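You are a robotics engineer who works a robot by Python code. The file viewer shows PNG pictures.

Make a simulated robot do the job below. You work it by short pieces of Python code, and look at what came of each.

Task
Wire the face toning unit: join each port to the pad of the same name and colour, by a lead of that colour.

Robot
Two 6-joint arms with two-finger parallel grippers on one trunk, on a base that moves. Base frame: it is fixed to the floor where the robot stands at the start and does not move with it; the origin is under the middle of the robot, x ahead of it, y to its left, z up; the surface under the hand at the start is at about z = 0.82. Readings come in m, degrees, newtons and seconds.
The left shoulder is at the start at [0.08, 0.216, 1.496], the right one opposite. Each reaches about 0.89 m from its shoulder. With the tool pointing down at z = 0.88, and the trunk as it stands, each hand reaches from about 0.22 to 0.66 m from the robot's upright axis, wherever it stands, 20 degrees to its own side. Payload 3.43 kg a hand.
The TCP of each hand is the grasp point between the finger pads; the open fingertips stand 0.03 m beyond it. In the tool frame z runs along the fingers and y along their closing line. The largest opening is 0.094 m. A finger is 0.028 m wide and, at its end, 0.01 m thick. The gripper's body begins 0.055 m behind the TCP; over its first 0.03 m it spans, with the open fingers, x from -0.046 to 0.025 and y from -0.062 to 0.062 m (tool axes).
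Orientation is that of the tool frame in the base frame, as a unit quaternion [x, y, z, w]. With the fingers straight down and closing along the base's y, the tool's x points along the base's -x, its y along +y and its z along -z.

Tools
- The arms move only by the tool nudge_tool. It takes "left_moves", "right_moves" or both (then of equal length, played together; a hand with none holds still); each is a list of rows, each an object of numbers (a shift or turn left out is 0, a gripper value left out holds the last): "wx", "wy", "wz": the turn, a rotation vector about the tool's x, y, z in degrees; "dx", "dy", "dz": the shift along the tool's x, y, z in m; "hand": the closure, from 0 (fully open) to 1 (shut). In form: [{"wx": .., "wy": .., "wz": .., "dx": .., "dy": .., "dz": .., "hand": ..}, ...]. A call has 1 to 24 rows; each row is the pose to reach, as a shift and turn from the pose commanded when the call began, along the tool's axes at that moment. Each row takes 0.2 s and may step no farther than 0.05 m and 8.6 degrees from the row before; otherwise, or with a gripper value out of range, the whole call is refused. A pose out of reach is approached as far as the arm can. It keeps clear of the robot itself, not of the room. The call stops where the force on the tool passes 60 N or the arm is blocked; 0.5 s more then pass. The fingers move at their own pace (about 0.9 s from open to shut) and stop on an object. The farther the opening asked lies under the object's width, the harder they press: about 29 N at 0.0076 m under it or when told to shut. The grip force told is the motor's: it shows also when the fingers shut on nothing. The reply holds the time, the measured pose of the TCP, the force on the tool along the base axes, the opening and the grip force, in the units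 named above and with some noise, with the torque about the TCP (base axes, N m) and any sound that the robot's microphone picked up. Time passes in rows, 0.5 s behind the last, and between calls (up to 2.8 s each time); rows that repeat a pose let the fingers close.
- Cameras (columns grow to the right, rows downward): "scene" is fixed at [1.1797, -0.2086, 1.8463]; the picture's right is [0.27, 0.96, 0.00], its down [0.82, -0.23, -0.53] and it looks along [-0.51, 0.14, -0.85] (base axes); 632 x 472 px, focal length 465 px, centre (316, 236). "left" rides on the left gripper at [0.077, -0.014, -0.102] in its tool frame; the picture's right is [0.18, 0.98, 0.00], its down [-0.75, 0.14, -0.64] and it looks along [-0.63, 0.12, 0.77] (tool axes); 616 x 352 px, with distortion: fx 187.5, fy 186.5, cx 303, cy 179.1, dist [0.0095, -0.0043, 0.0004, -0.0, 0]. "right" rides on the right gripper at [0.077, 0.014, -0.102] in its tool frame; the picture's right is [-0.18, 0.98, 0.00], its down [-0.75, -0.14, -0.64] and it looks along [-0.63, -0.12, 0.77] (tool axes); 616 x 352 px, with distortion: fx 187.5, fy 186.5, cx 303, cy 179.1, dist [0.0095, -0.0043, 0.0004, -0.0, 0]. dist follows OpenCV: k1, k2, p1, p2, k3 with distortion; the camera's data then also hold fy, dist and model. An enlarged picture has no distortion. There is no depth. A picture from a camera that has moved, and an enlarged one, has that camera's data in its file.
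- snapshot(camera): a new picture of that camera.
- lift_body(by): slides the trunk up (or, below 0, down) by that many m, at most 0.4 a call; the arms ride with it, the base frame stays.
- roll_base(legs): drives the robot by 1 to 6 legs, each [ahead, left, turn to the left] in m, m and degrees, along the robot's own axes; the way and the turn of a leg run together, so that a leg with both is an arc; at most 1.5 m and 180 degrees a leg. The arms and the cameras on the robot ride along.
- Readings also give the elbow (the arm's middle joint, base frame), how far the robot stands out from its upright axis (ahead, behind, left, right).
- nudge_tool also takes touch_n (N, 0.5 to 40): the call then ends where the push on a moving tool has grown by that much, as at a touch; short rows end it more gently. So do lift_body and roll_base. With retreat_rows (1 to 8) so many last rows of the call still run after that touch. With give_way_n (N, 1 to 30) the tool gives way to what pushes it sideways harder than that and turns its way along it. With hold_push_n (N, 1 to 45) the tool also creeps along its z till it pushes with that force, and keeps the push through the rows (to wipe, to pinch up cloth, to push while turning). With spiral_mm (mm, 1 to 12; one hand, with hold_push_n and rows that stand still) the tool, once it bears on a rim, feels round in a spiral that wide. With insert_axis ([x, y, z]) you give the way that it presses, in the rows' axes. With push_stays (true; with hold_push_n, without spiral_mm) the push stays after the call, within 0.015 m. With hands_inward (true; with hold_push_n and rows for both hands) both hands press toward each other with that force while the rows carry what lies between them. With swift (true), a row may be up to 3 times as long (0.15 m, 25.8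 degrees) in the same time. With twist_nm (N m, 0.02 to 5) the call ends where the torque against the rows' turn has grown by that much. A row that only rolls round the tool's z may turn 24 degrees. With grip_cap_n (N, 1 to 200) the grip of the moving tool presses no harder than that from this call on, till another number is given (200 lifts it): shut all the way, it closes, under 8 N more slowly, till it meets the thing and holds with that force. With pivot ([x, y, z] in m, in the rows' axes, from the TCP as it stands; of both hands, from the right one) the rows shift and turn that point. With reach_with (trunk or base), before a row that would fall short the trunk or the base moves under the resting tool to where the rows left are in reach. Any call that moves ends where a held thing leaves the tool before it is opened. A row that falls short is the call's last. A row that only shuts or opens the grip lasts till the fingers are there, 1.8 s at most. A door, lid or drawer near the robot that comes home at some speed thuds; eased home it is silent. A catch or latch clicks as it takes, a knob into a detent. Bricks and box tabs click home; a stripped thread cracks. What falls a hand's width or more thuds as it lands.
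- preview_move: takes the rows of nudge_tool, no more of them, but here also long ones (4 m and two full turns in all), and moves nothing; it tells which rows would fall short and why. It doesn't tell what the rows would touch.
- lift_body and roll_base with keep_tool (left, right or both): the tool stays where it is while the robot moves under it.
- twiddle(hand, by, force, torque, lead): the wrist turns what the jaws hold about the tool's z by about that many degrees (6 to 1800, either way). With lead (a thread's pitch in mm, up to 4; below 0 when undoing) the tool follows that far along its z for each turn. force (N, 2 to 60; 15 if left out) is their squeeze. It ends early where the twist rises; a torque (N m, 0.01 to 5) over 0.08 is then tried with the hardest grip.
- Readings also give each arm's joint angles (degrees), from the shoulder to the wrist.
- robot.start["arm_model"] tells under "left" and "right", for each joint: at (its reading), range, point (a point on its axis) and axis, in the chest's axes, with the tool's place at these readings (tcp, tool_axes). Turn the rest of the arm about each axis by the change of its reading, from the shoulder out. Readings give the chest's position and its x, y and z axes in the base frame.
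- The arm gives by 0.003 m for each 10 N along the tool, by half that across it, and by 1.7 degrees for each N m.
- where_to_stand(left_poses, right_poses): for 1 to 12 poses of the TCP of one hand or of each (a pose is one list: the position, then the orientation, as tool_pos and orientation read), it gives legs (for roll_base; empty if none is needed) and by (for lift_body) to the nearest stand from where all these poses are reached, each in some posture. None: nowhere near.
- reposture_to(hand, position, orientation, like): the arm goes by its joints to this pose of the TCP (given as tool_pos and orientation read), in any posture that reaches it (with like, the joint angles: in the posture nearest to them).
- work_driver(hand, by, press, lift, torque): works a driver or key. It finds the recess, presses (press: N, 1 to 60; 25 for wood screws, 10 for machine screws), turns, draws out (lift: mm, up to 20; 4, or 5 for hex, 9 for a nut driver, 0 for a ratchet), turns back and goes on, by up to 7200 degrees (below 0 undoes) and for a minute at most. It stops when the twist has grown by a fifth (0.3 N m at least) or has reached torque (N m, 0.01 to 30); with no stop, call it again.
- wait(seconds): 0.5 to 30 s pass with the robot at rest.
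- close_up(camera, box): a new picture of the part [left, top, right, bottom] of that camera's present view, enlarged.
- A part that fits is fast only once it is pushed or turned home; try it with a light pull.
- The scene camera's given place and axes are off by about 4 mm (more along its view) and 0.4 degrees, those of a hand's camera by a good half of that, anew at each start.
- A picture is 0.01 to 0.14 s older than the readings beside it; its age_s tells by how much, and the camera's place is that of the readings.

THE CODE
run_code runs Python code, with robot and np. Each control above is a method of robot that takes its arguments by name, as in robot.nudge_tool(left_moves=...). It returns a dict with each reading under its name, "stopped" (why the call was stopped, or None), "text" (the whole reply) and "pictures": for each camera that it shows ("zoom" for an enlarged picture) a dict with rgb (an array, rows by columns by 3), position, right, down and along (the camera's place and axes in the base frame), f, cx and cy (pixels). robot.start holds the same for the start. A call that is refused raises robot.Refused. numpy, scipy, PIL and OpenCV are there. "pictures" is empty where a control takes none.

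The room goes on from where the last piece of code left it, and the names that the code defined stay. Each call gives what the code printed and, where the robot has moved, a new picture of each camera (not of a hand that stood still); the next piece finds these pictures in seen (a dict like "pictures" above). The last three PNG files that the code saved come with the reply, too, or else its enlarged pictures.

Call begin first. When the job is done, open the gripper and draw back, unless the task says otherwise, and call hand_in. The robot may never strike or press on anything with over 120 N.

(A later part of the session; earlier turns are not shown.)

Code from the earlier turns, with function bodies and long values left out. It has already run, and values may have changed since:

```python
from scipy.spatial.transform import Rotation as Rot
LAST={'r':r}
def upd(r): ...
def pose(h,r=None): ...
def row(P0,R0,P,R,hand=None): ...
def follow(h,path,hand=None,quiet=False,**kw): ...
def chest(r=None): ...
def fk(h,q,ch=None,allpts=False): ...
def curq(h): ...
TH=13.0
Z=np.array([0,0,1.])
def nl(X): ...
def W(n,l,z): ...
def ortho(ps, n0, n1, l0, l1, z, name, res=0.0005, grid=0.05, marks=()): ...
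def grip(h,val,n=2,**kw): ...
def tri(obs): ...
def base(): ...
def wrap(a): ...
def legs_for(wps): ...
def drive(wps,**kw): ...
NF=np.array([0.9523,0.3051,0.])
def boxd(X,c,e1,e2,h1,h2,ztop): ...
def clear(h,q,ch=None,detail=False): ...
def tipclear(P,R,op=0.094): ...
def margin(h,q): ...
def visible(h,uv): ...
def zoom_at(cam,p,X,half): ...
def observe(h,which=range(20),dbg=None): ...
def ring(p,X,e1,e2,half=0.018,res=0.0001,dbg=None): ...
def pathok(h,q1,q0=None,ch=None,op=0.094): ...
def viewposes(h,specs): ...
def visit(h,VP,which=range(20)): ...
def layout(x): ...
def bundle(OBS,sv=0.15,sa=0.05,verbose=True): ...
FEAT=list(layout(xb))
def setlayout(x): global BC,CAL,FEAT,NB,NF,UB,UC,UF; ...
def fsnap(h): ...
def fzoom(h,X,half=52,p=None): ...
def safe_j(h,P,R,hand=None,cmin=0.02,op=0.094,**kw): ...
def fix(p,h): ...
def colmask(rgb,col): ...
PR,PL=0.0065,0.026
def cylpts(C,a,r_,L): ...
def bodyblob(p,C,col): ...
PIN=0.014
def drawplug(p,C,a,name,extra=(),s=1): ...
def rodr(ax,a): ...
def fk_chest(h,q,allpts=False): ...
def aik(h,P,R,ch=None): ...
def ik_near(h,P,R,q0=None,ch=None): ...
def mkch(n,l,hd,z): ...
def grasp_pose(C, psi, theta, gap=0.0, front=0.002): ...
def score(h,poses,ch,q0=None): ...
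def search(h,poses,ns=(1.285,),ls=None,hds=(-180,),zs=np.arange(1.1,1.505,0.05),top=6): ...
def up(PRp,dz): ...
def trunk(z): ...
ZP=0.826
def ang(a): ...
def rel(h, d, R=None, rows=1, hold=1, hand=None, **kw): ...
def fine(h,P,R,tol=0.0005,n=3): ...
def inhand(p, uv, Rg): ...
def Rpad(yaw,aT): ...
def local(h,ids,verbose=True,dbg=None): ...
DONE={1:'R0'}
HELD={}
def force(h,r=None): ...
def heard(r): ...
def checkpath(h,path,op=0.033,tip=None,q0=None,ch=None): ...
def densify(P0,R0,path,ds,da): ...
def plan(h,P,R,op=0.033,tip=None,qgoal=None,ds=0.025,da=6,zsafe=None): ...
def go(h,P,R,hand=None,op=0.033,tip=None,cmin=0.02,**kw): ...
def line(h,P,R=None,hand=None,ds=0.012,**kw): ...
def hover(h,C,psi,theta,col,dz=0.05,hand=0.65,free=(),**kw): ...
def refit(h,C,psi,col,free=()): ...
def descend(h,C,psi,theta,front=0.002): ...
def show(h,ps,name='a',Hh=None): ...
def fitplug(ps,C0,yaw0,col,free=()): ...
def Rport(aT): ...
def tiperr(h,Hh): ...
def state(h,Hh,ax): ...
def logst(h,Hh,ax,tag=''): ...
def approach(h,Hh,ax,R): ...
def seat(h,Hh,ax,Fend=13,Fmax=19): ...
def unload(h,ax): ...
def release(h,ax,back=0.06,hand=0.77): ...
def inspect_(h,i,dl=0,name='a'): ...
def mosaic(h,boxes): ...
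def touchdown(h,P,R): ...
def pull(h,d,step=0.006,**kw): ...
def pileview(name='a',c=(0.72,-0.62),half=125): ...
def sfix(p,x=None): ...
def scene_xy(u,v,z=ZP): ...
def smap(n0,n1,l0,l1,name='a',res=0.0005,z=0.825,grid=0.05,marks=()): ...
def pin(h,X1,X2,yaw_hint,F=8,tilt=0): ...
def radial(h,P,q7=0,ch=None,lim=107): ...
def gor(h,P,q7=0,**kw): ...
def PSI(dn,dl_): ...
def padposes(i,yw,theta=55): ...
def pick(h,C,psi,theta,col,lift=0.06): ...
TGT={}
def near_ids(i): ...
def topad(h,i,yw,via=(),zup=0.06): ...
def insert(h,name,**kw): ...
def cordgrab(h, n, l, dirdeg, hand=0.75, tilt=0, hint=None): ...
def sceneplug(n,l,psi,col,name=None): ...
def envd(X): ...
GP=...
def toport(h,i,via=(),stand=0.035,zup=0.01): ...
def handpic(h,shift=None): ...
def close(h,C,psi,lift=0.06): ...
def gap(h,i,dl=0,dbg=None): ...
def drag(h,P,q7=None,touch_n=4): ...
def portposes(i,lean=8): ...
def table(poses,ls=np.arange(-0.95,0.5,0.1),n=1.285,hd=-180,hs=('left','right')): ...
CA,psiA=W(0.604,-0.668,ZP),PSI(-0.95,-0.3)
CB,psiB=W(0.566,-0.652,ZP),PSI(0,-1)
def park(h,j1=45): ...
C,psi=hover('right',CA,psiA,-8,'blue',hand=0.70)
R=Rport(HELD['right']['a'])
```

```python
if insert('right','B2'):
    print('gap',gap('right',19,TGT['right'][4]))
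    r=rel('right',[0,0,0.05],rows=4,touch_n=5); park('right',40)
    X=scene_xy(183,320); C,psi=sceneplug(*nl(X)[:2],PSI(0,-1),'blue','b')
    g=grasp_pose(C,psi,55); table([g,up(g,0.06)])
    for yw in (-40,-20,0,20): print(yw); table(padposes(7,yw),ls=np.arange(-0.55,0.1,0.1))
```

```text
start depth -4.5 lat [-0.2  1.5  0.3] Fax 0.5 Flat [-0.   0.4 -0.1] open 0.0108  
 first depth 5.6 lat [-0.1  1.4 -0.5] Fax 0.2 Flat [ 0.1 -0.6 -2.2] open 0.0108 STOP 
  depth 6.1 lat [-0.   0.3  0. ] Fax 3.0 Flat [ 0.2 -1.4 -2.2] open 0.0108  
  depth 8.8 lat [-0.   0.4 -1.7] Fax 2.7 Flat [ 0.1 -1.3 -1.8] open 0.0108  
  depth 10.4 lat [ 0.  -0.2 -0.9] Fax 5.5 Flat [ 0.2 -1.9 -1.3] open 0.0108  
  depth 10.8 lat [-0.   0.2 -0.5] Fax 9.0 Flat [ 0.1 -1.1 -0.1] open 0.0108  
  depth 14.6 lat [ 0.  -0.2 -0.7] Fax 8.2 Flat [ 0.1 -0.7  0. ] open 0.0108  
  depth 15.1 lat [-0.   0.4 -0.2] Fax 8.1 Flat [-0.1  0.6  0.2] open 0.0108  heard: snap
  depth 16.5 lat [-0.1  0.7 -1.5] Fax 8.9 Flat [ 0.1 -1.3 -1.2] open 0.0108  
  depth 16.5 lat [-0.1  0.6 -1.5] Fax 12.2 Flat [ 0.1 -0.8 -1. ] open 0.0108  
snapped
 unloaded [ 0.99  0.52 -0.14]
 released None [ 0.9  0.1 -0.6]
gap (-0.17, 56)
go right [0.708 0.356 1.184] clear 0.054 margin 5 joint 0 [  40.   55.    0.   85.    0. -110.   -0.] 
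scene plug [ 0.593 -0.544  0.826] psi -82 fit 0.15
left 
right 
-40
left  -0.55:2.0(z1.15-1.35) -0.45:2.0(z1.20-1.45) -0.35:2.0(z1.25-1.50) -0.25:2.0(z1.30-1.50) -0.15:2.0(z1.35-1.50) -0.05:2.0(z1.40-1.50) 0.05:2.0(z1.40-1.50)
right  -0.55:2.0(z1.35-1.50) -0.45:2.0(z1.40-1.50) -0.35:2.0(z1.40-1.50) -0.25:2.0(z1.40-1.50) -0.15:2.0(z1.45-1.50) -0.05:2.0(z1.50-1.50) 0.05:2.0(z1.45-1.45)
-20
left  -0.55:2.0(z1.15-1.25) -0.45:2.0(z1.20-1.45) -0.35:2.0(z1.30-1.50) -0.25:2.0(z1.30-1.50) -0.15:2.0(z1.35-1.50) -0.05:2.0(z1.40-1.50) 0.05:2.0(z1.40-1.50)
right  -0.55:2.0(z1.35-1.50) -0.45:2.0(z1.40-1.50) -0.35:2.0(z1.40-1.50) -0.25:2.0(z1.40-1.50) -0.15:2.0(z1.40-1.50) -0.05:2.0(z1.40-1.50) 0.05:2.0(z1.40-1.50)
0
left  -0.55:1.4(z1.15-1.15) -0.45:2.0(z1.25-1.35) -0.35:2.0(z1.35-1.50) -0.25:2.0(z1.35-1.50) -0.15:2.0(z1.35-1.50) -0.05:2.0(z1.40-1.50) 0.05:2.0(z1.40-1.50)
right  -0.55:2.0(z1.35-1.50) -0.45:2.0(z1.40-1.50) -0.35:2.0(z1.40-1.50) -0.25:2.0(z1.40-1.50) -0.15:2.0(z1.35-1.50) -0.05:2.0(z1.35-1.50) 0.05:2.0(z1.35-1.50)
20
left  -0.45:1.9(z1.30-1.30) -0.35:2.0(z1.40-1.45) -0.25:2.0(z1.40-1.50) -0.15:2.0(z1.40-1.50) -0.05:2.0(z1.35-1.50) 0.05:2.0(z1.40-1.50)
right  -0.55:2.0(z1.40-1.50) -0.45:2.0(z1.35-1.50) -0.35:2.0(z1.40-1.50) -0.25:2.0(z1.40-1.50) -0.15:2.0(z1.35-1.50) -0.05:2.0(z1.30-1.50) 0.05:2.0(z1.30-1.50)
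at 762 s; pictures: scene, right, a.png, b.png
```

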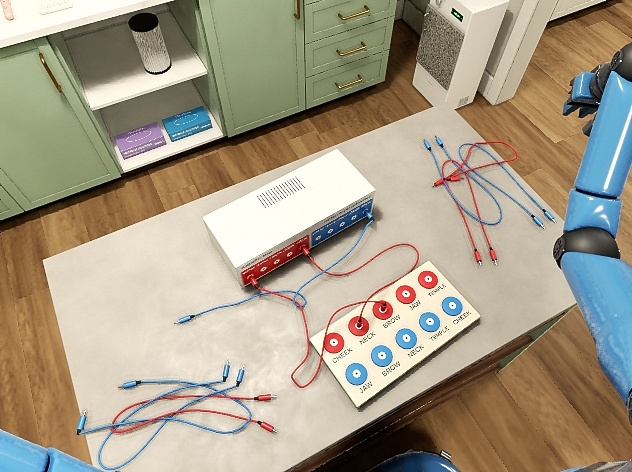

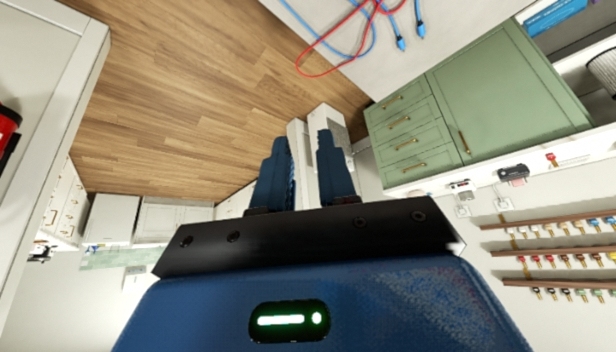

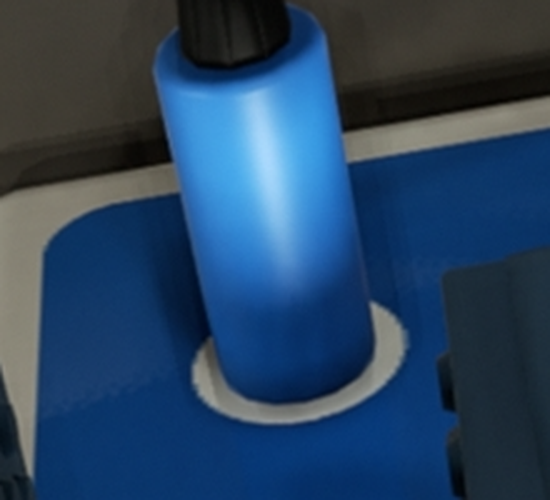

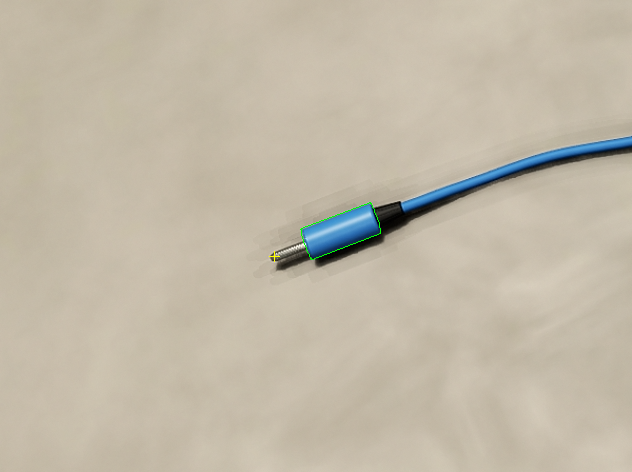

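```python
Cn,psin=W(0.63,-0.52,ZP),PSI(-0.75,-0.66)
g=grasp_pose(C,psi,-8); g2=grasp_pose(Cn,psin,-8); search('left',[g,up(g,0.05),g2],top=2)
g=grasp_pose(Cn,psin,55); table([g,up(g,0.06)],ls=[base()[1],-0.4])
def putdown(h,Cn,psin,theta=-8,hand=0.74):
    H_=HELD[h]; R=grasp_pose(Cn,psin,theta)[1]; a=R@H_['a']; P=Cn+a*(PL/2+PIN)-R@H_['tip']
    go(h,P+Z*0.02,R,op=0.012,tip=H_['tip'],cmin=0.008,ds=0.015,da=5); touchdown(h,P,R)
    grip(h,hand,3); HELD.pop(h); rel(h,[0,0,0.05],rows=6,touch_n=5)
trunk(1.29)
C,psi=hover('left',C,psi,-8,'blue',hand=0.70)
pick('left',C,psi,-8,'blue',lift=0.02)
putdown('left',Cn,psin)
C,psi=refit('left',Cn,psin,'blue')
```

```text
left sc 2.00 base 1.28 -0.28 -180 z 1.30 margin 15 clear 0.045 [  1.  47.   0.  45.  -8. -91.  84.]
left sc 1.51 base 1.28 -0.28 -180 z 1.35 margin 8 clear 0.045 [  1.  51.   0.  28.  -8. -78.  86.]
left  -0.28:2.0(z1.25-1.45) -0.40:2.0(z1.25-1.40)
right  -0.40:2.0(z1.35-1.40)
go left [ 0.593 -0.536  0.899] clear 0.050 margin 5 joint 0 [   1.   47.    0.   55.   -8. -101.   83.] 
plug [ 0.5928 -0.5447  0.826 ] psi -81.3 fit 0.08
touch True err mm [-1.  -1.9 -0.7] [0.5 0.5 0.5]
refit shift mm [ 0.1 -0.9  0. ] dpsi -0.2 fit 0.21
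open 0.0106 tip [-0.0306  0.      0.0304]
lifted: open 0.0106 [ 0.1 -0.1  0.3] None
go left [ 0.634 -0.516  0.873] clear 0.019 margin 13 line 0 [   0.   34.    0.   74.   -5. -102.   40.] 
touch True [ 0.6362 -0.5137  0.8516]
plug [ 0.6315 -0.5268  0.826 ] psi 114.1 fit 0.12
at 784 s; pictures: scene, right, left, a.png
```

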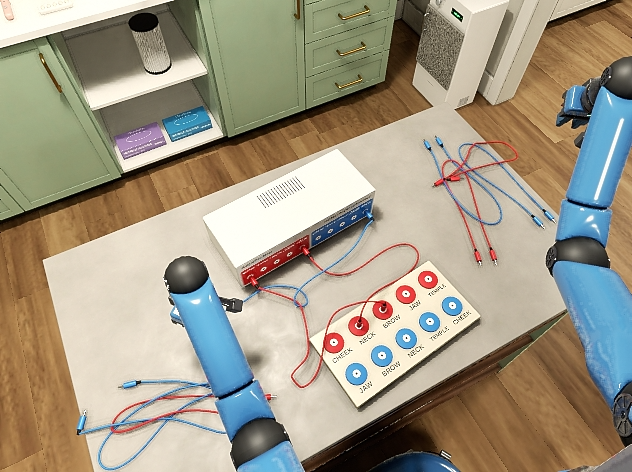

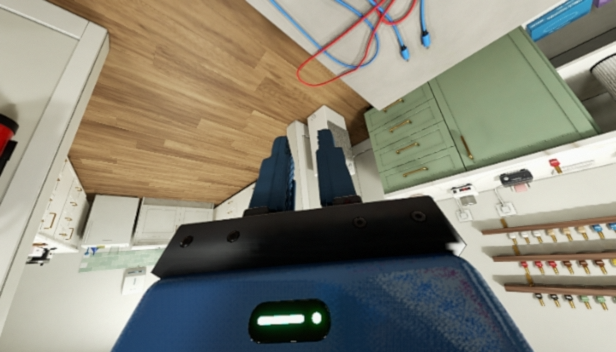

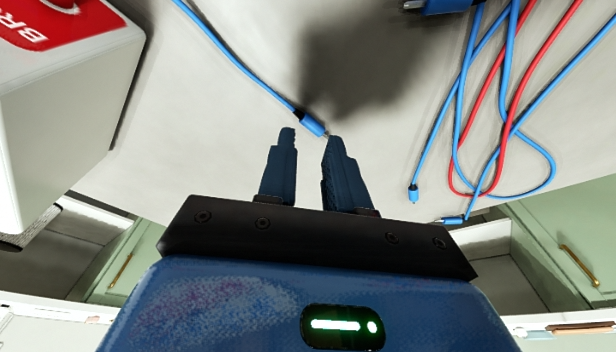

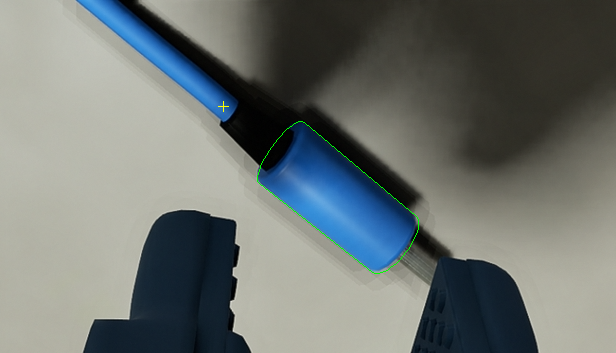

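```python
psi=psi-180
def retilt(h,Cn,psin,th0=8,th1=55):
    H_=HELD[h]; R=grasp_pose(Cn,psin,th0)[1]; a=R@H_['a']; P=Cn+a*(PL/2+PIN)-R@H_['tip']
    go(h,P+Z*0.015,R,op=0.012,tip=H_['tip'],cmin=0.008,ds=0.015,da=5); touchdown(h,P,R)
    P,R=pose(h); C=P+R@H_['tip']-a*(PL/2+PIN); dz=P[2]-grasp_pose(np.r_[C[:2],ZP],psin,th0)[0][2]; C[2]=ZP+dz
    grip(h,1-0.0155/0.094,3)
    path=[grasp_pose(C,psin,t,gap=0.0012) for t in np.linspace(th0,th1,17)]; m,q,mg=checkpath(h,path); assert q is not None
    r=follow(h,path,quiet=True,touch_n=6)
    r=rel(h,[0,0,-0.005],rows=6,hold=0,touch_n=2.5); print('retilt touch',bool(r['stopped']),np.round(nl(pose(h)[0]-grasp_pose(C,psin,th1)[0])*1000,1))
    C[2]=ZP; p=handpic(h,False); drawplug(p,C,a,'a'); return C,psin,p
Cn,psin=W(0.645,-0.51,ZP),PSI(-0.75,-0.66)
g=grasp_pose(C,psi,8); search('left',[up(g,0.05),g,grasp_pose(Cn,psin,8),grasp_pose(Cn,psin,30),grasp_pose(Cn,psin,55)],top=2)
r=rel('left',[0,0,0.03],rows=3); trunk(1.33)
C,psi=hover('left',C,psi,8,'blue',hand=0.70)
```

```text
go left [ 0.63  -0.519  0.903] clear 0.050 margin 4 line 0 [  -0.   40.    0.   62.   -8. -103.  -80.] 
plug [ 0.6313 -0.5261  0.826 ] psi -66.4 fit 0.17
at 792 s; pictures: scene, right, left, a.png
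```

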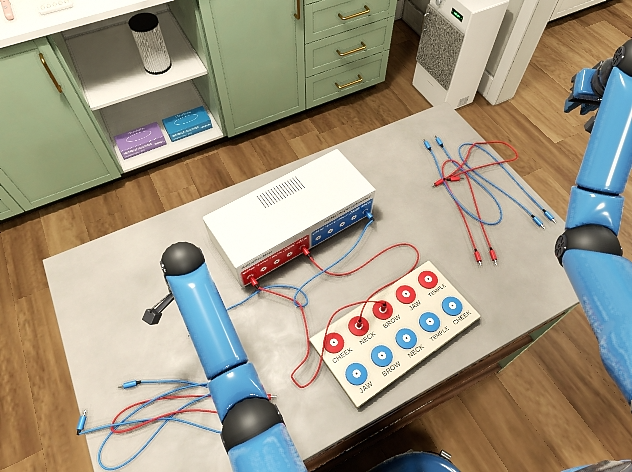

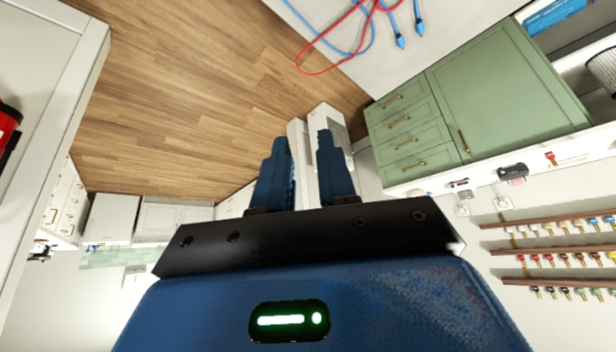

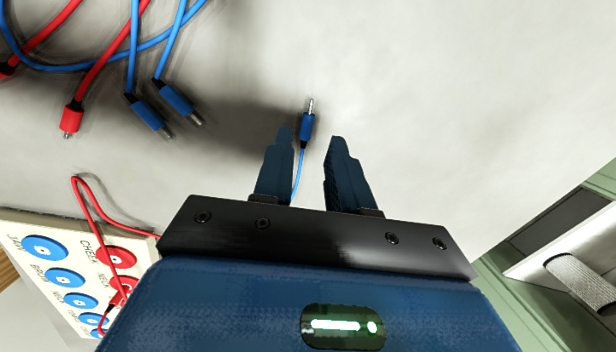

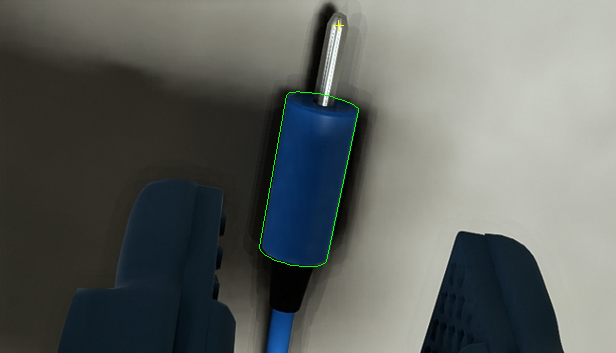

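```python
b=score('left',[grasp_pose(Cn,psin,t) for t in (8,20,30,42,55)],chest()); print(b[:3],np.round(b[3][0]),np.round(b[3][-1]))
assert b[0]>1.2
pick('left',C,psi,8,'blue',lift=0.015)
C,psi,p=retilt('left',Cn,psin)
```

```text
(2, 20.991959764868398, np.float64(0.042536378550728546)) [  -1.   30.    0.   70.   -5.  -94. -138.] [ -15.   13.    0.   81.  -49.  -65. -114.]
touch True err mm [-0.3 -1.  -0.8] [ 0.  -1.1  0.7]
refit shift mm [-0.1 -0.7  0. ] dpsi 0.4 fit 0.13
open 0.0106 tip [0.0281 0.     0.0299]
lifted: open 0.0106 [ 0.4 -0.3 -0.1] None
go left [ 0.648 -0.507  0.866] clear 0.015 margin 18 line 0 [  -1.   31.    0.   71.   -6.  -97. -138.] 
touch True [ 0.6486 -0.507   0.8511]
retilt touch True [1.  1.7 1.7]
at 816 s; pictures: scene, left, a.png
```

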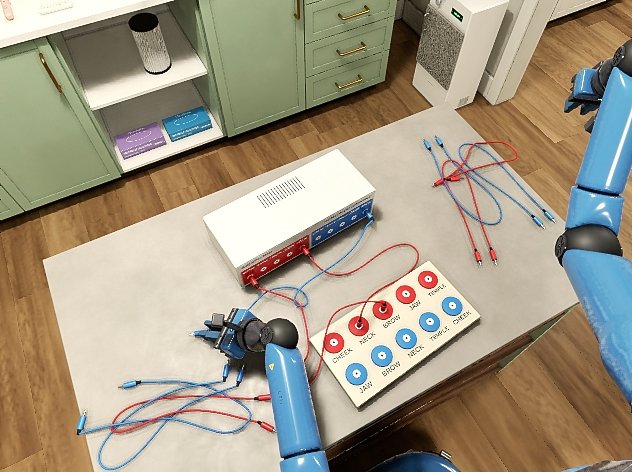

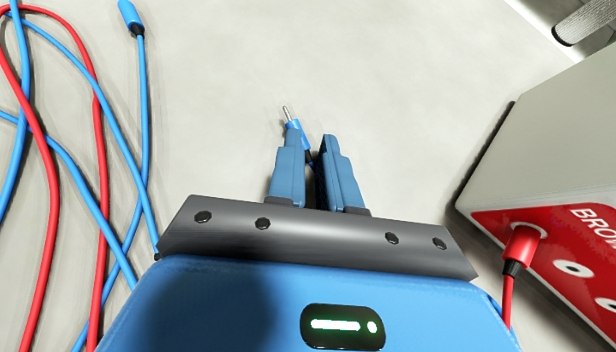

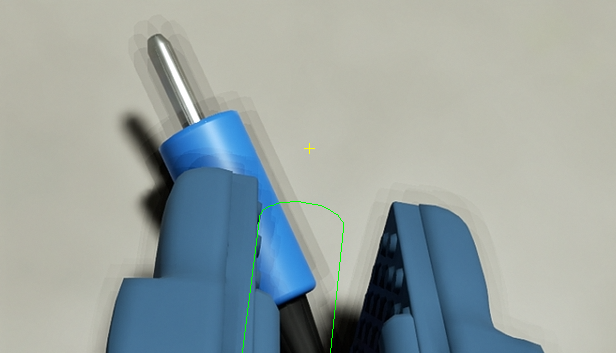

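```python
HELD.pop('left',None)
r=rel('left',[0,0,0.045],rows=6,hand=0.65); upd(robot.wait(seconds=1))
p=fsnap('left'); z=fzoom('left',C,60,p)
ortho([p,z],0.58,0.70,-0.60,-0.46,ZP,'b',res=0.0003,grid=0.02)
C,psi=refit('left',C+W(0,-0.015,0),-88,'blue')
g=grasp_pose(C,psi,55); search('left',[g,up(g,0.05)],top=2)
```

```text
plug [ 0.6441 -0.5534  0.826 ] psi 19.3 fit 13.55
at 819 s; pictures: scene, left, b.png, a.png
```

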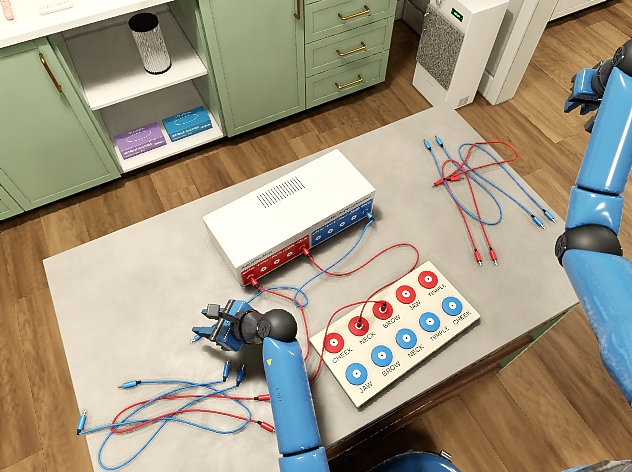

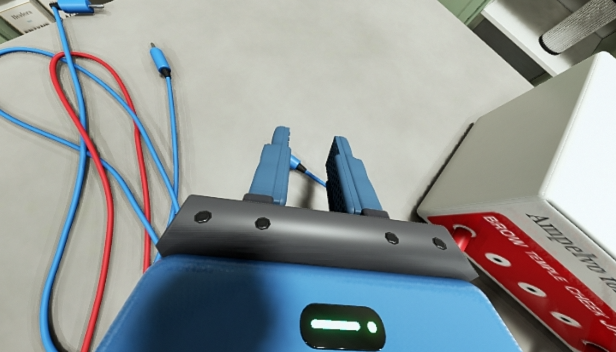

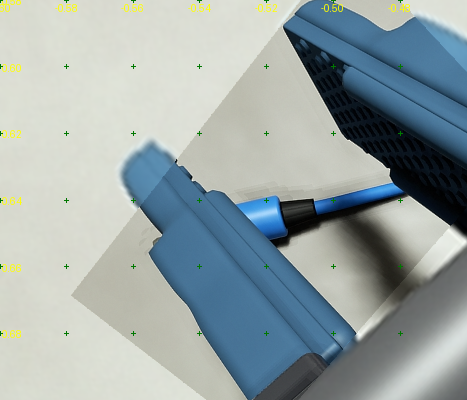

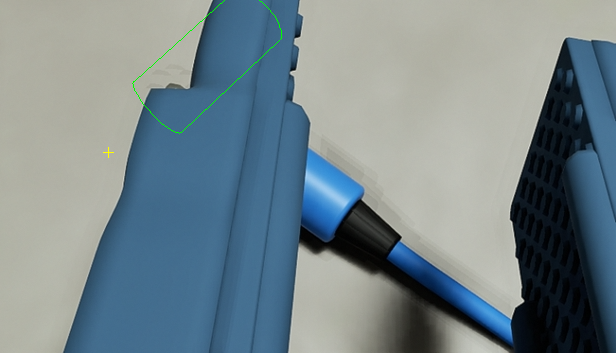

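```python
C=W(0.648,-0.528,ZP); psi=-65
for th in (45,50,55):
    for dp in (0,-8,-15):
        g=grasp_pose(C,psi+dp,th); print(th,dp,end=' '); search('left',[g,up(g,0.05)],top=1,ls=[-0.28]) or print()
```

```text
45 0 left sc -9.48 base 1.28 -0.28 -180 z 1.30 margin 7 clear 0.001 [-12.  50.   0.  28. -41. -98. -64.]
45 -8 left sc 1.02 base 1.28 -0.28 -180 z 1.30 margin 9 clear 0.015 [-13.  42.   0.  44. -43. -99. -75.]
45 -15 left sc 1.83 base 1.28 -0.28 -180 z 1.35 margin 17 clear 0.029 [-14.  40.   0.  39. -44. -89. -74.]
50 0 left sc -10.09 base 1.28 -0.28 -180 z 1.25 margin 1 clear -0.006 [ -13.   49.    0.   38.  -46. -107.  -70.]
50 -8 left sc -9.06 base 1.28 -0.28 -180 z 1.30 margin 9 clear 0.011 [-14.  44.   0.  37. -47. -98. -71.]
50 -15 left sc 1.54 base 1.28 -0.28 -180 z 1.30 margin 12 clear 0.026 [-15.  38.   0.  49. -49. -97. -80.]
55 0 left sc -10.16 base 1.28 -0.28 -180 z 1.25 margin 2 clear -0.011 [ -14.   53.    0.   27.  -49. -105.  -66.]
55 -8 left sc -9.39 base 1.28 -0.28 -180 z 1.30 margin 5 clear 0.009 [-15.  49.   0.  26. -51. -96. -66.]
55 -15 left sc 1.58 base 1.28 -0.28 -180 z 1.30 margin 13 clear 0.026 [-16.  40.   0.  43. -53. -96. -76.]
at 819 s; pictures: none, as the robot has not moved
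```

```python
def skew(C,psi,dp,s=-0.007):
    u=lambda p:np.array([np.cos(np.radians(p)),np.sin(np.radians(p)),0]); return C+u(psi)*s-u(psi+dp)*s,psi+dp
C2,psi2=skew(C,psi,-15)
g=grasp_pose(C2,psi2,50); go('left',*up(g,0.045),hand=0.62,cmin=0.015); upd(robot.wait(seconds=0.5))
C,psi=refit('left',C,psi,'blue')
```

```text
go left [ 0.647 -0.507  0.894] clear 0.026 margin 16 line 0 [-15.  38.   0.  52. -49. -99. -82.] 
plug [ 0.6471 -0.5279  0.826 ] psi -64.4 fit 0.09
at 821 s; pictures: scene, left, a.png
```

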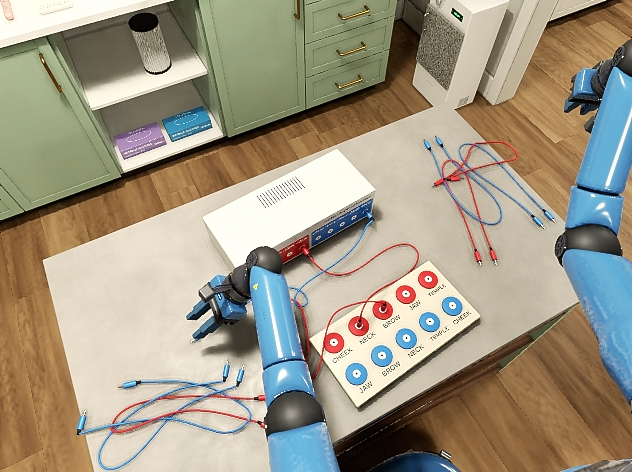

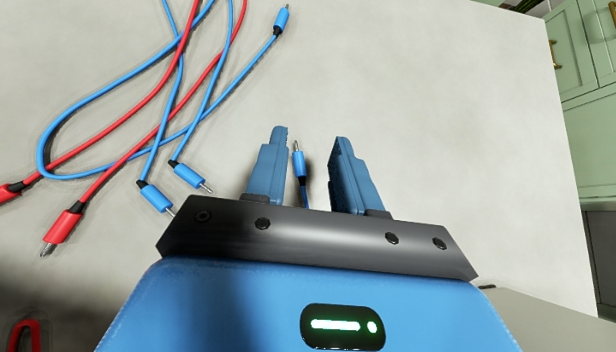

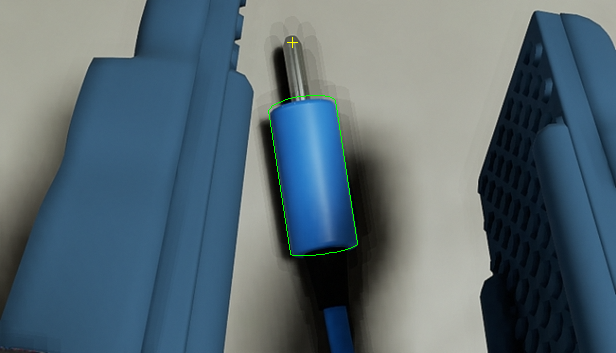

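```python
C2,psi2=skew(C,psi,-15)
e=descend('left',C2,psi2,50,front=0.0015)
assert abs(e[2])<2
close('left',C2,psi2,lift=0.04)
```

```text
touch True err mm [ 0.1 -2.1 -0.7] [ 0.4 -1.1  0.7]
open 0.0109 tip [0.0111 0.     0.0505]
lifted: open 0.0109 [ 0.6  0.5 -0.6] None
at 830 s; pictures: scene, left, a.png
```

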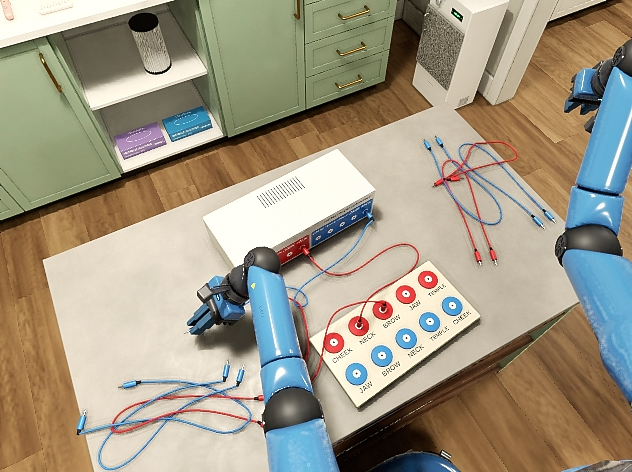

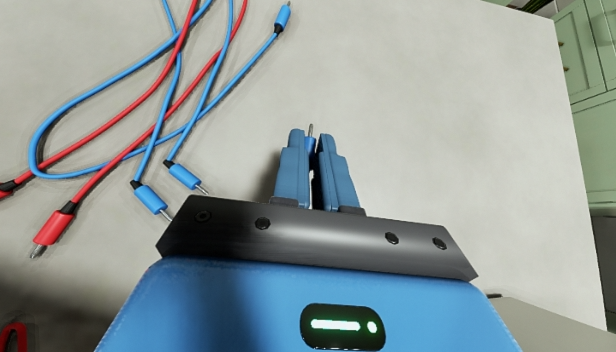

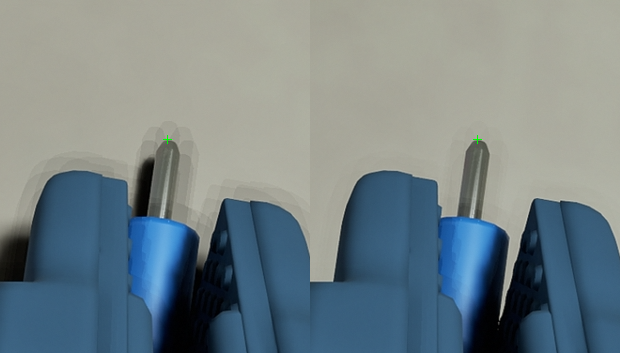

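```python
r=rel('left',W(0.05,0,0.05),rows=6,touch_n=5)
trunk(1.40)
topad('left',7,-20,via=[W(0.70,-0.40,0.98),W(0.69,-0.12,0.99),W(0.80,-0.095,0.98)],zup=0.07)
```

```text
go left [ 0.721 -0.408  1.027] clear 0.127 margin 5 line 0 [ -7.   6.   0. 116.   8. -83. -10.] 
go left [ 0.712 -0.127  1.035] clear 0.126 margin 31 line 0 [-41.  26.   0.  90. -14. -78.  20.] 
go left [ 0.822 -0.103  1.023] clear 0.132 margin 31 line 0 [-53.  16.   0. 102. -21. -83.  29.] 
  !! off target by 0.0455 m 0.2 deg
go left [ 0.866 -0.119  0.99 ] clear 0.070 margin 32 line 0 [-57.   9.   0. 106. -23. -82.  34.] 
  !! off target by 0.0922 m 0.2 deg
 local [(3, np.float64(8.14)), (9, np.float64(8.11))] offset nlz mm [-0.3021  0.1107 -0.5323] rms 0.17
at 847 s; pictures: scene, right, left, a.png
```

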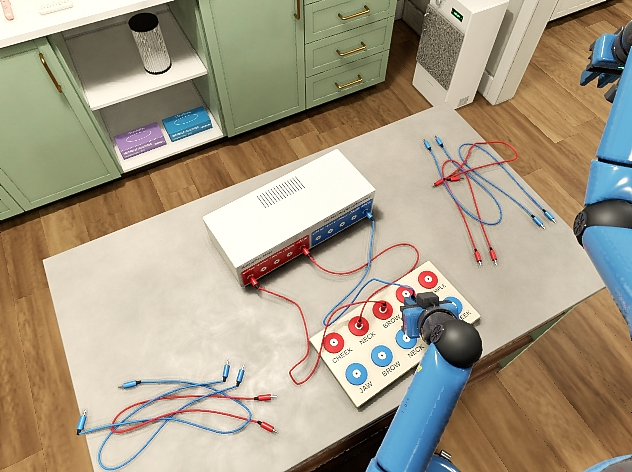

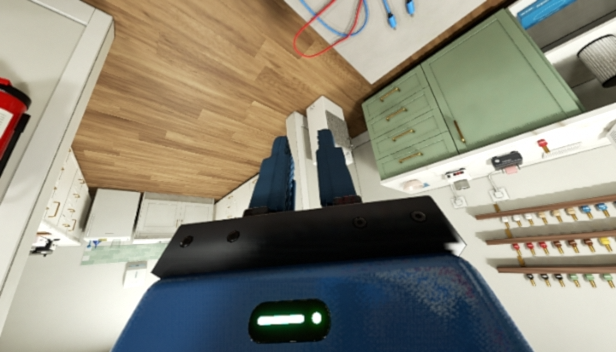

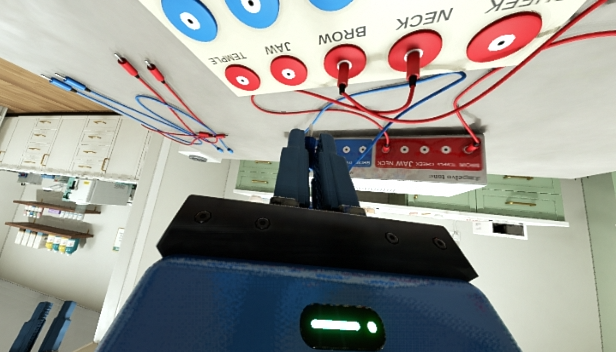

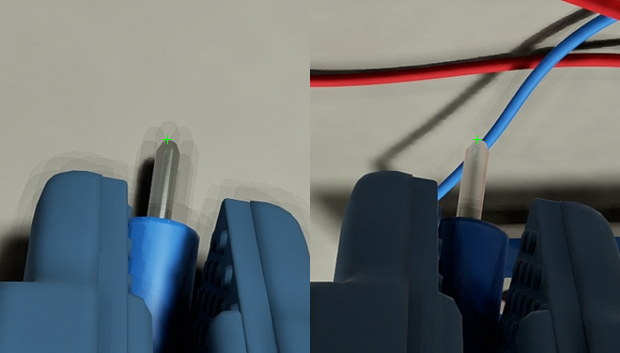

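```python
H_=HELD['left']; R=Rpad(TH+160,H_['a']); Pp=FEAT[7]-R@H_['tip']; P0,R0=pose('left')
print(robot.preview_move(left_moves=[row(P0,R0,Pp+Z*0.06,R),row(P0,R0,Pp,R)])['text'])
print(robot.preview_move(left_moves=[{}])['text'])
print(LAST['r']['left_elbow'],nl(LAST['r']['left_elbow']),curq('left'))
r=upd(robot.nudge_tool(left_moves=[{},{}])); print(r['text'])
```

```text
left hand would fall short: row 1, 2 (row 1: the arm would meet the robot's body; short by 0.052 m and 0.0 degrees; no clear posture reaches the last pose from here; it does with the base -0.1 m ahead and 0.0 to the left; it does with the tool turned by [11.0, -1.0, -10.0] degrees about the base axes; with reach_with the robot looks for a place from which the rows are in reach)
every row is in reach
[1.22, -0.146, 1.045] [ 1.1559 -0.4167  1.045 ] [-57.1   9.3   0.  105.7 -23.3 -82.   33.7]
time_s: 847.9
left_tool_pos: [0.8703, 0.0795, 0.99]
left_orientation: [0.937, -0.057, -0.343, -0.02]
left_wrist_force: [0.6, -0.7, 0.6]
left_mean force: [-0.22, 0.03, 0.07]
left_moment: [0.0, -0.02, 0.0]
left_opening: 0.0109
left_gripper_force: 29.0
left_joint angles: [-57.1, 9.3, 0.0, 105.7, -23.3, -82.0, 33.7]
left_elbow: [1.22, -0.146, 1.045]
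right_tool_pos: [0.6103, 0.5062, 1.2624]
right_orientation: [0.94, -0.226, -0.251, -0.059]
right_wrist_force: [-0.1, 0.2, 0.1]
right_mean force: [0.2, -0.13, 0.39]
right_moment: [0.02, 0.01, -0.01]
right_opening: 0.0217
right_gripper_force: 0.0
right_joint angles: [40.2, 55.2, 0.0, 84.6, 0.4, -109.9, -0.3]
right_elbow: [0.9099, 0.3519, 1.2243]
left joints allow a turn about the tool's z of: [200.0, -130.0]
trunk travel left (down, up): [-0.731, 0.109]
robot x, y, heading: [1.3152, 0.0138, -167.2]
stands out: [0.615, 0.378, 0.377, 0.67]
chest position: [1.3174, 0.0129, 1.3996]
chest axes: [[-0.9754, -0.2206, -0.0002], [0.2206, -0.9754, 0.0002], [-0.0002, 0.0001, 1.0]]
at 848 s; pictures: scene
```

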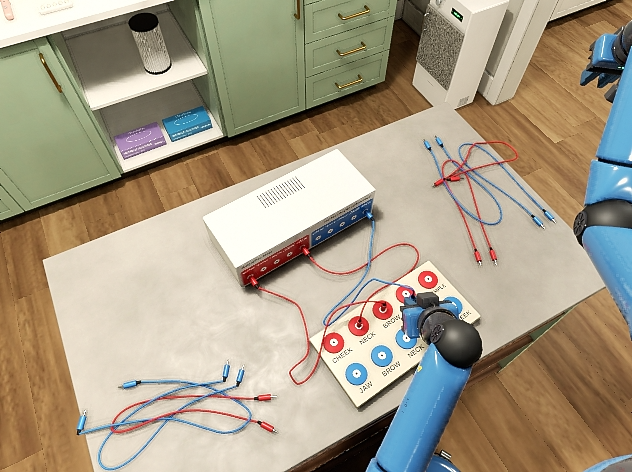

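```python
_follow=follow
def follow(h,path,hand=None,quiet=False,**kw):
    P0,R0=pose(h); k=max(1,int(np.ceil(len(path)/20))); sub=path[k-1::k]
    if sub[-1] is not path[-1]: sub=sub+[path[-1]]
    try: t=robot.preview_move(**{h+'_moves':[row(P0,R0,P,R) for P,R in sub]})['text']
    except robot.Refused as e: t='every row is in reach'; print('preview refused',e)
    assert 'every row is in reach' in t,t
    return _follow(h,path,hand,quiet,**kw)
def clear(h,q,ch=None,detail=False):
    P,R,pts=fk(h,q,ch,True); s=np.linspace(0,1,9)[:,None]; cp=(ch or chest())[0]; fo=pts[3]+(pts[5]-pts[3])*s
    o={'upper':envd(pts[1]+(pts[3]-pts[1])*s).min()-0.06,'fore':envd(fo).min()-0.05,
       'wrist':envd(pts[5]+(P-0.12*R[:,2]-pts[5])*s).min()-0.046,'hand':envd(P+GP@R.T).min(),'self':np.linalg.norm((fo-cp)[:,:2],axis=1).min()-0.18}
    return o if detail else min(o.values())
for n_,l_ in ((1.36,-0.28),(1.36,-0.15),(1.36,-0.05),(1.285,0.0)):
    b=score('left',[(Pp+Z*0.06,R),(Pp-Z*0.014,R)],mkch(n_,l_,-180,1.40)); print(n_,l_,b[:3],np.round(b[3][0]))
r=drive([(1.37,-0.14,-180)],keep_tool='left')
topad('left',7,-20,zup=0.06)
```

```text
1.36 -0.28 (np.float64(1.4806396655604814), 41.889346104409725, np.float64(0.016822388294616852)) [-52.  10.   0.  98. -21. -73.  31.]
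1.36 -0.15 (2, 32.35649238604934, np.float64(0.04072770408583315)) [-37.  -5.   0. 115. -11. -72.  17.]
1.36 -0.05 (2, 25.11335797956923, np.float64(0.04991791522386138)) [-20. -12.   0. 122.   0. -70.  -0.]
1.285 0.0 (1.9639713921938493, 14.459570882907741, np.float64(0.04853024998850458)) [-13. -27.   0. 133.   5. -66.  -7.]
stop None base [   1.369   -0.142 -180.08 ] [1.3641, 0.1712, -167.1] [1.366, 0.1698, 1.3986]
go left [ 0.9   -0.128  0.953] clear 0.043 margin 33 line 0 [-35.  -4.   0. 114. -10. -71.  15.] 
 local [(7, np.float64(8.11)), (6, np.float64(8.11)), (8, np.float64(8.14)), (9, np.float64(8.17)), (5, np.float64(8.1))] offset nlz mm [1.9798 0.9437 0.2835] rms 0.46
at 856 s; pictures: scene, right, left, a.png
```

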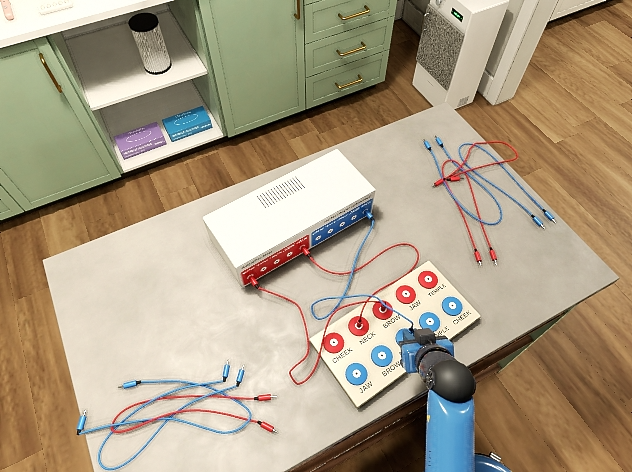

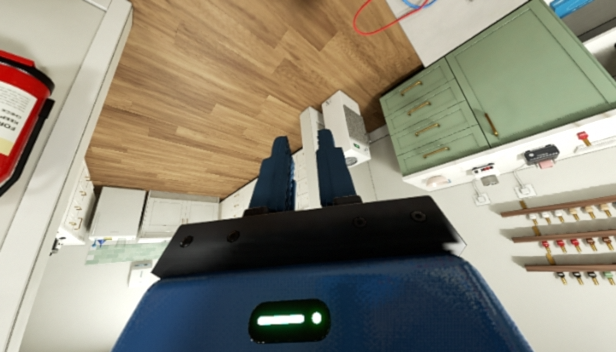

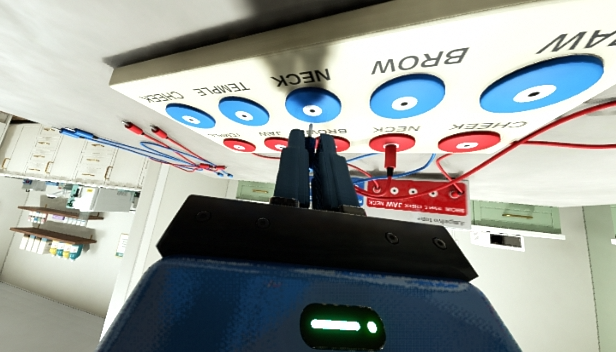

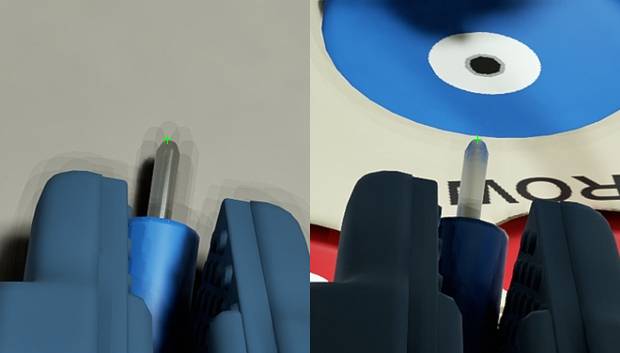

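```python
if insert('left','B2',back=0.045): print('gap',gap('left',7,TGT['left'][4]))
```

```text
start depth -3.3 lat [1.6 2.1 0. ] Fax -0.1 Flat [ 0.2 -0.2  0. ] open 0.0109  
 first depth 2.3 lat [2.2 0.4 0. ] Fax 1.0 Flat [ 0.1 -0.4  0. ] open 0.0109 STOP 
  depth 2.4 lat [2.  0.3 0. ] Fax 6.4 Flat [1.9 0.7 0. ] open 0.0109  
  depth 2.6 lat [2.  0.2 0. ] Fax 12.0 Flat [ 1.8 -0.3  0. ] open 0.0109  
  depth 1.4 lat [ 1.  -0.6  0. ] Fax 14.9 Flat [ 2.6 -0.8  0. ] open 0.0109  
NO SNAP
at 863 s; pictures: scene, left, a.png
```

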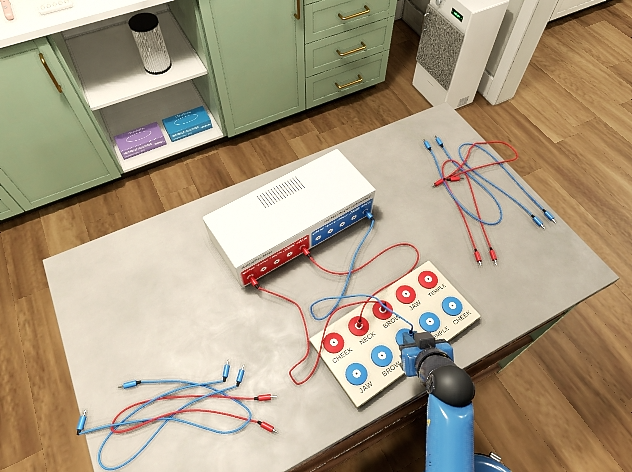

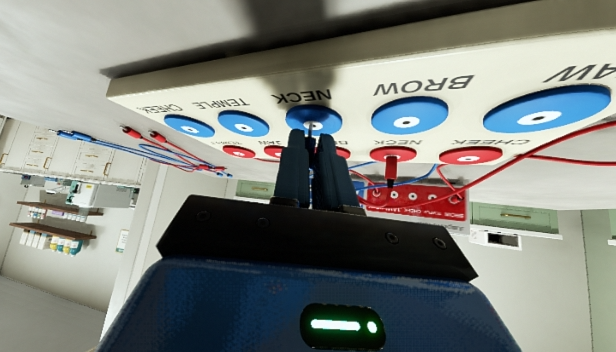

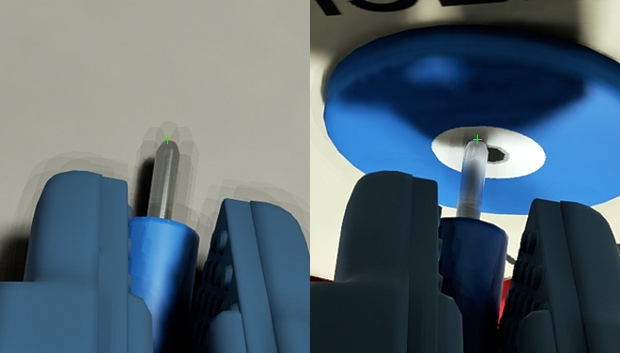

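```python
def approach(h,Hh,ax,R,tol=0.75):
    tip=HELD[h]['tip']; i=TGT[h][0]
    for k in range(7):
        dep,lat,Fa,Fl=state(h,Hh,ax)
        if np.linalg.norm(lat)<tol and -6.5<dep<-1.5: break
        P0,R0=pose(h); ea=np.degrees(Rot.from_matrix(R0.T@R).magnitude()); Rn=R if ea>0.6 else R0
        rel(h,(Hh-ax*0.004-Rn@tip-P0)*(1 if k==0 else 0.75),Rn,rows=3,hold=2)
    dep,lat,Fa,Fl=logst(h,Hh,ax,'start(%d)'%k)
    r=rel(h,ax*(0.007-dep/1000)-lat/1000*0.4,rows=11,hold=2,touch_n=4.5)
    return logst(h,Hh,ax,'first')
def seat(h,Hh,ax,Fend=13,Fmax=19):
    snapped=False; log=[]
    for k in range(18):
        dep,lat,Fa,Fl=state(h,Hh,ax)
        if snapped and Fa>Fend: break
        if dep<4.5 and Fa>6.5: print(' rim'); return 'rim'
        if Fa>Fmax or dep>20: break
        step=0.003 if (dep>4.5 and Fa<7 and dep<10) else 0.0018
        rel(h,ax*step+(Fl*0.0001 if np.linalg.norm(Fl)>1.2 else 0),rows=2,hold=2)
        dep,lat,Fa,Fl=state(h,Hh,ax); sn='snap' in heard(LAST['r']); snapped|=sn; log.append('%.1f/%.0fN%s'%(dep,Fa,'*SNAP' if sn else ''))
        if LAST['r']['stopped']: break
    print(' ',' '.join(log),'| lat',np.round(nl(lat),1),'Flat %.1f'%np.linalg.norm(Fl)); return 'snap' if snapped else 'none'
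def insert(h,name,tries=3,**kw):
    for t in range(tries):
        i,Hh,ax,R,dl=TGT[h]
        approach(h,Hh,ax,R)
        res=seat(h,Hh,ax,**({'Fend':13,'Fmax':19} if i<10 else {'Fend':11,'Fmax':17}))
        if res!='rim': break
        backoff(h)
    if res=='snap':
        release(h,ax,**kw); DONE[i]=name; upd(robot.wait(seconds=0.5)); inspect_(h,i,dl if dl is not None else 0); print('gap',gap(h,i,dl if dl is not None else 0))
    else: print('NOT SEATED',res); show(h,[HELD[h]['pic'],handpic(h)])
    return res=='snap'
def backoff(h):
    i,Hh,ax,R,dl=TGT[h]; unload(h,ax); dep=state(h,Hh,ax)[0]
    rel(h,-ax*(dep/1000+0.007),rows=4,hold=2)
    d2,ob=local(h,near_ids(i))
    if d2 is not None: TGT[h]=(i,FEAT[i]+d2,ax,R,d2)
backoff('left')
insert('left','B2',back=0.045)
```

```text
unloaded [ 0.29 -0.43  2.55]
 local [(7, np.float64(8.11)), (6, np.float64(8.1)), (8, np.float64(8.12)), (9, np.float64(8.15)), (5, np.float64(8.1))] offset nlz mm [ 1.163   0.9027 -1.8774] rms 0.5
 start(5) depth -5.8 lat [-0.7  0.2  0. ] Fax -0.3 Flat [-0.  -0.4  0. ] open 0.0109  
 first depth 6.1 lat [-1. -1.  0.] Fax -1.9 Flat [-0.5  0.1  0. ] open 0.0109 STOP 
  6.3/2N 8.8/6N 8.7/9N 8.4/11N 12.9/8N*SNAP 13.1/11N 13.1/15N | lat [-1.2 -1.   0. ] Flat 2.4
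 unloaded [-1.07  1.72  1.83]
 released None [-0.5  1.3  0.1]
gap (0.42, 61)
at 888 s; pictures: scene, left, a.png
```

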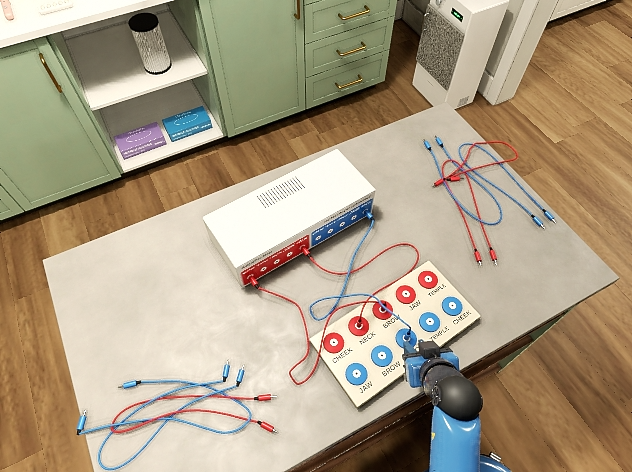

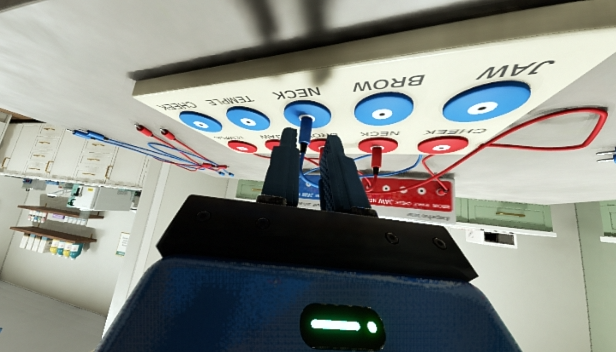

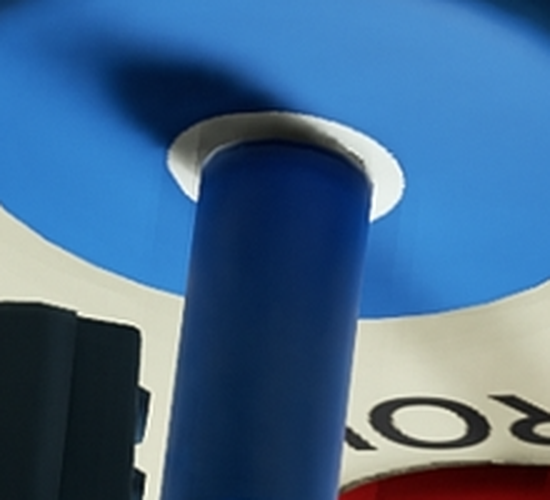

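```python
def reseat(h,i,aT,tipT,R,Fend=14,dl=0,back=0.045):
    ax=-Z if i<10 else -NF; P=FEAT[i]+dl+ax*(0.014-0.003)-R@tipT
    line(h,P,R,hand=0.76,touch_n=4,ds=0.006); fine(h,P,R,tol=0.001,n=2); r=grip(h,1.0,3); assert r[h+'_opening']>0.009
    HELD[h]=dict(tip=tipT,a=aT); log=[]
    for k in range(9):
        rel(h,ax*0.002,rows=2,hold=2); dep,lat,Fa,Fl=state(h,FEAT[i]+dl,ax); log.append('%.1f/%.0fN%s'%(dep,Fa,heard(LAST['r'])))
        if Fa>Fend: break
    print(' '.join(log)); release(h,ax,back=back); upd(robot.wait(seconds=0.5)); inspect_(h,i,dl); print('gap',gap(h,i,dl))
reseat('left',7,H_['a'],H_['tip'],TGT['left'][3],dl=TGT['left'][4])
```

```text
10.7/4N 9.2/8N 9.4/10N 11.7/16N
 unloaded [-2.01  1.85  2.31]
 released None [-0.7  0.7  0.6]
gap (-0.16, 61)
at 901 s; pictures: scene, a.png
```

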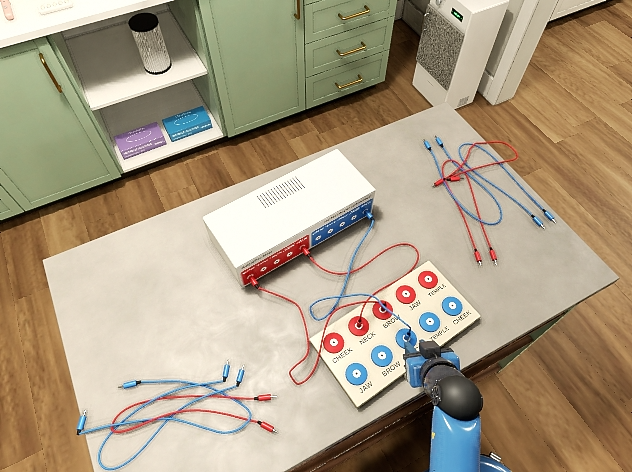

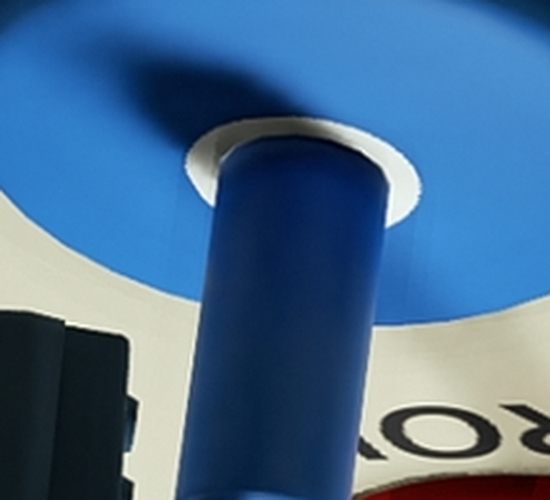

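```python
def insert(h,name,tries=3,**kw):
    H_=HELD[h]
    for t in range(tries):
        i,Hh,ax,R,dl=TGT[h]
        approach(h,Hh,ax,R)
        res=seat(h,Hh,ax,**({'Fend':14,'Fmax':20} if i<10 else {'Fend':13,'Fmax':18}))
        if res!='rim': break
        backoff(h)
    dl=dl if dl is not None else 0; back=0.045 if i<10 else 0.06
    if res=='snap':
        release(h,ax,back=back); DONE[i]=name; upd(robot.wait(seconds=0.5)); inspect_(h,i,dl); g=gap(h,i,dl); print('gap',g)
        if g and g[0]>0.15: reseat(h,i,H_['a'],H_['tip'],R,dl=dl,back=back)
    else: print('NOT SEATED',res); show(h,[HELD[h]['pic'],handpic(h)])
    return res=='snap'
r=rel('left',W(0.0,0,0.10),rows=6,touch_n=5)
park('left',40)
r=drive([(1.285,-0.50,-180)])
ps=smap(0.64,0.94,-0.84,-0.34,res=0.0004)
```

```text
go left [ 0.791 -0.776  1.265] clear 0.044 margin 5 joint 0 [  40.   55.    0.   86.    0. -110.    0.] 
stop None base [   1.284   -0.504 -179.827] [1.3659, -0.1971, -166.8] [1.3648, -0.2022, 1.3984]
at 913 s; pictures: scene, right, left, a.png
```

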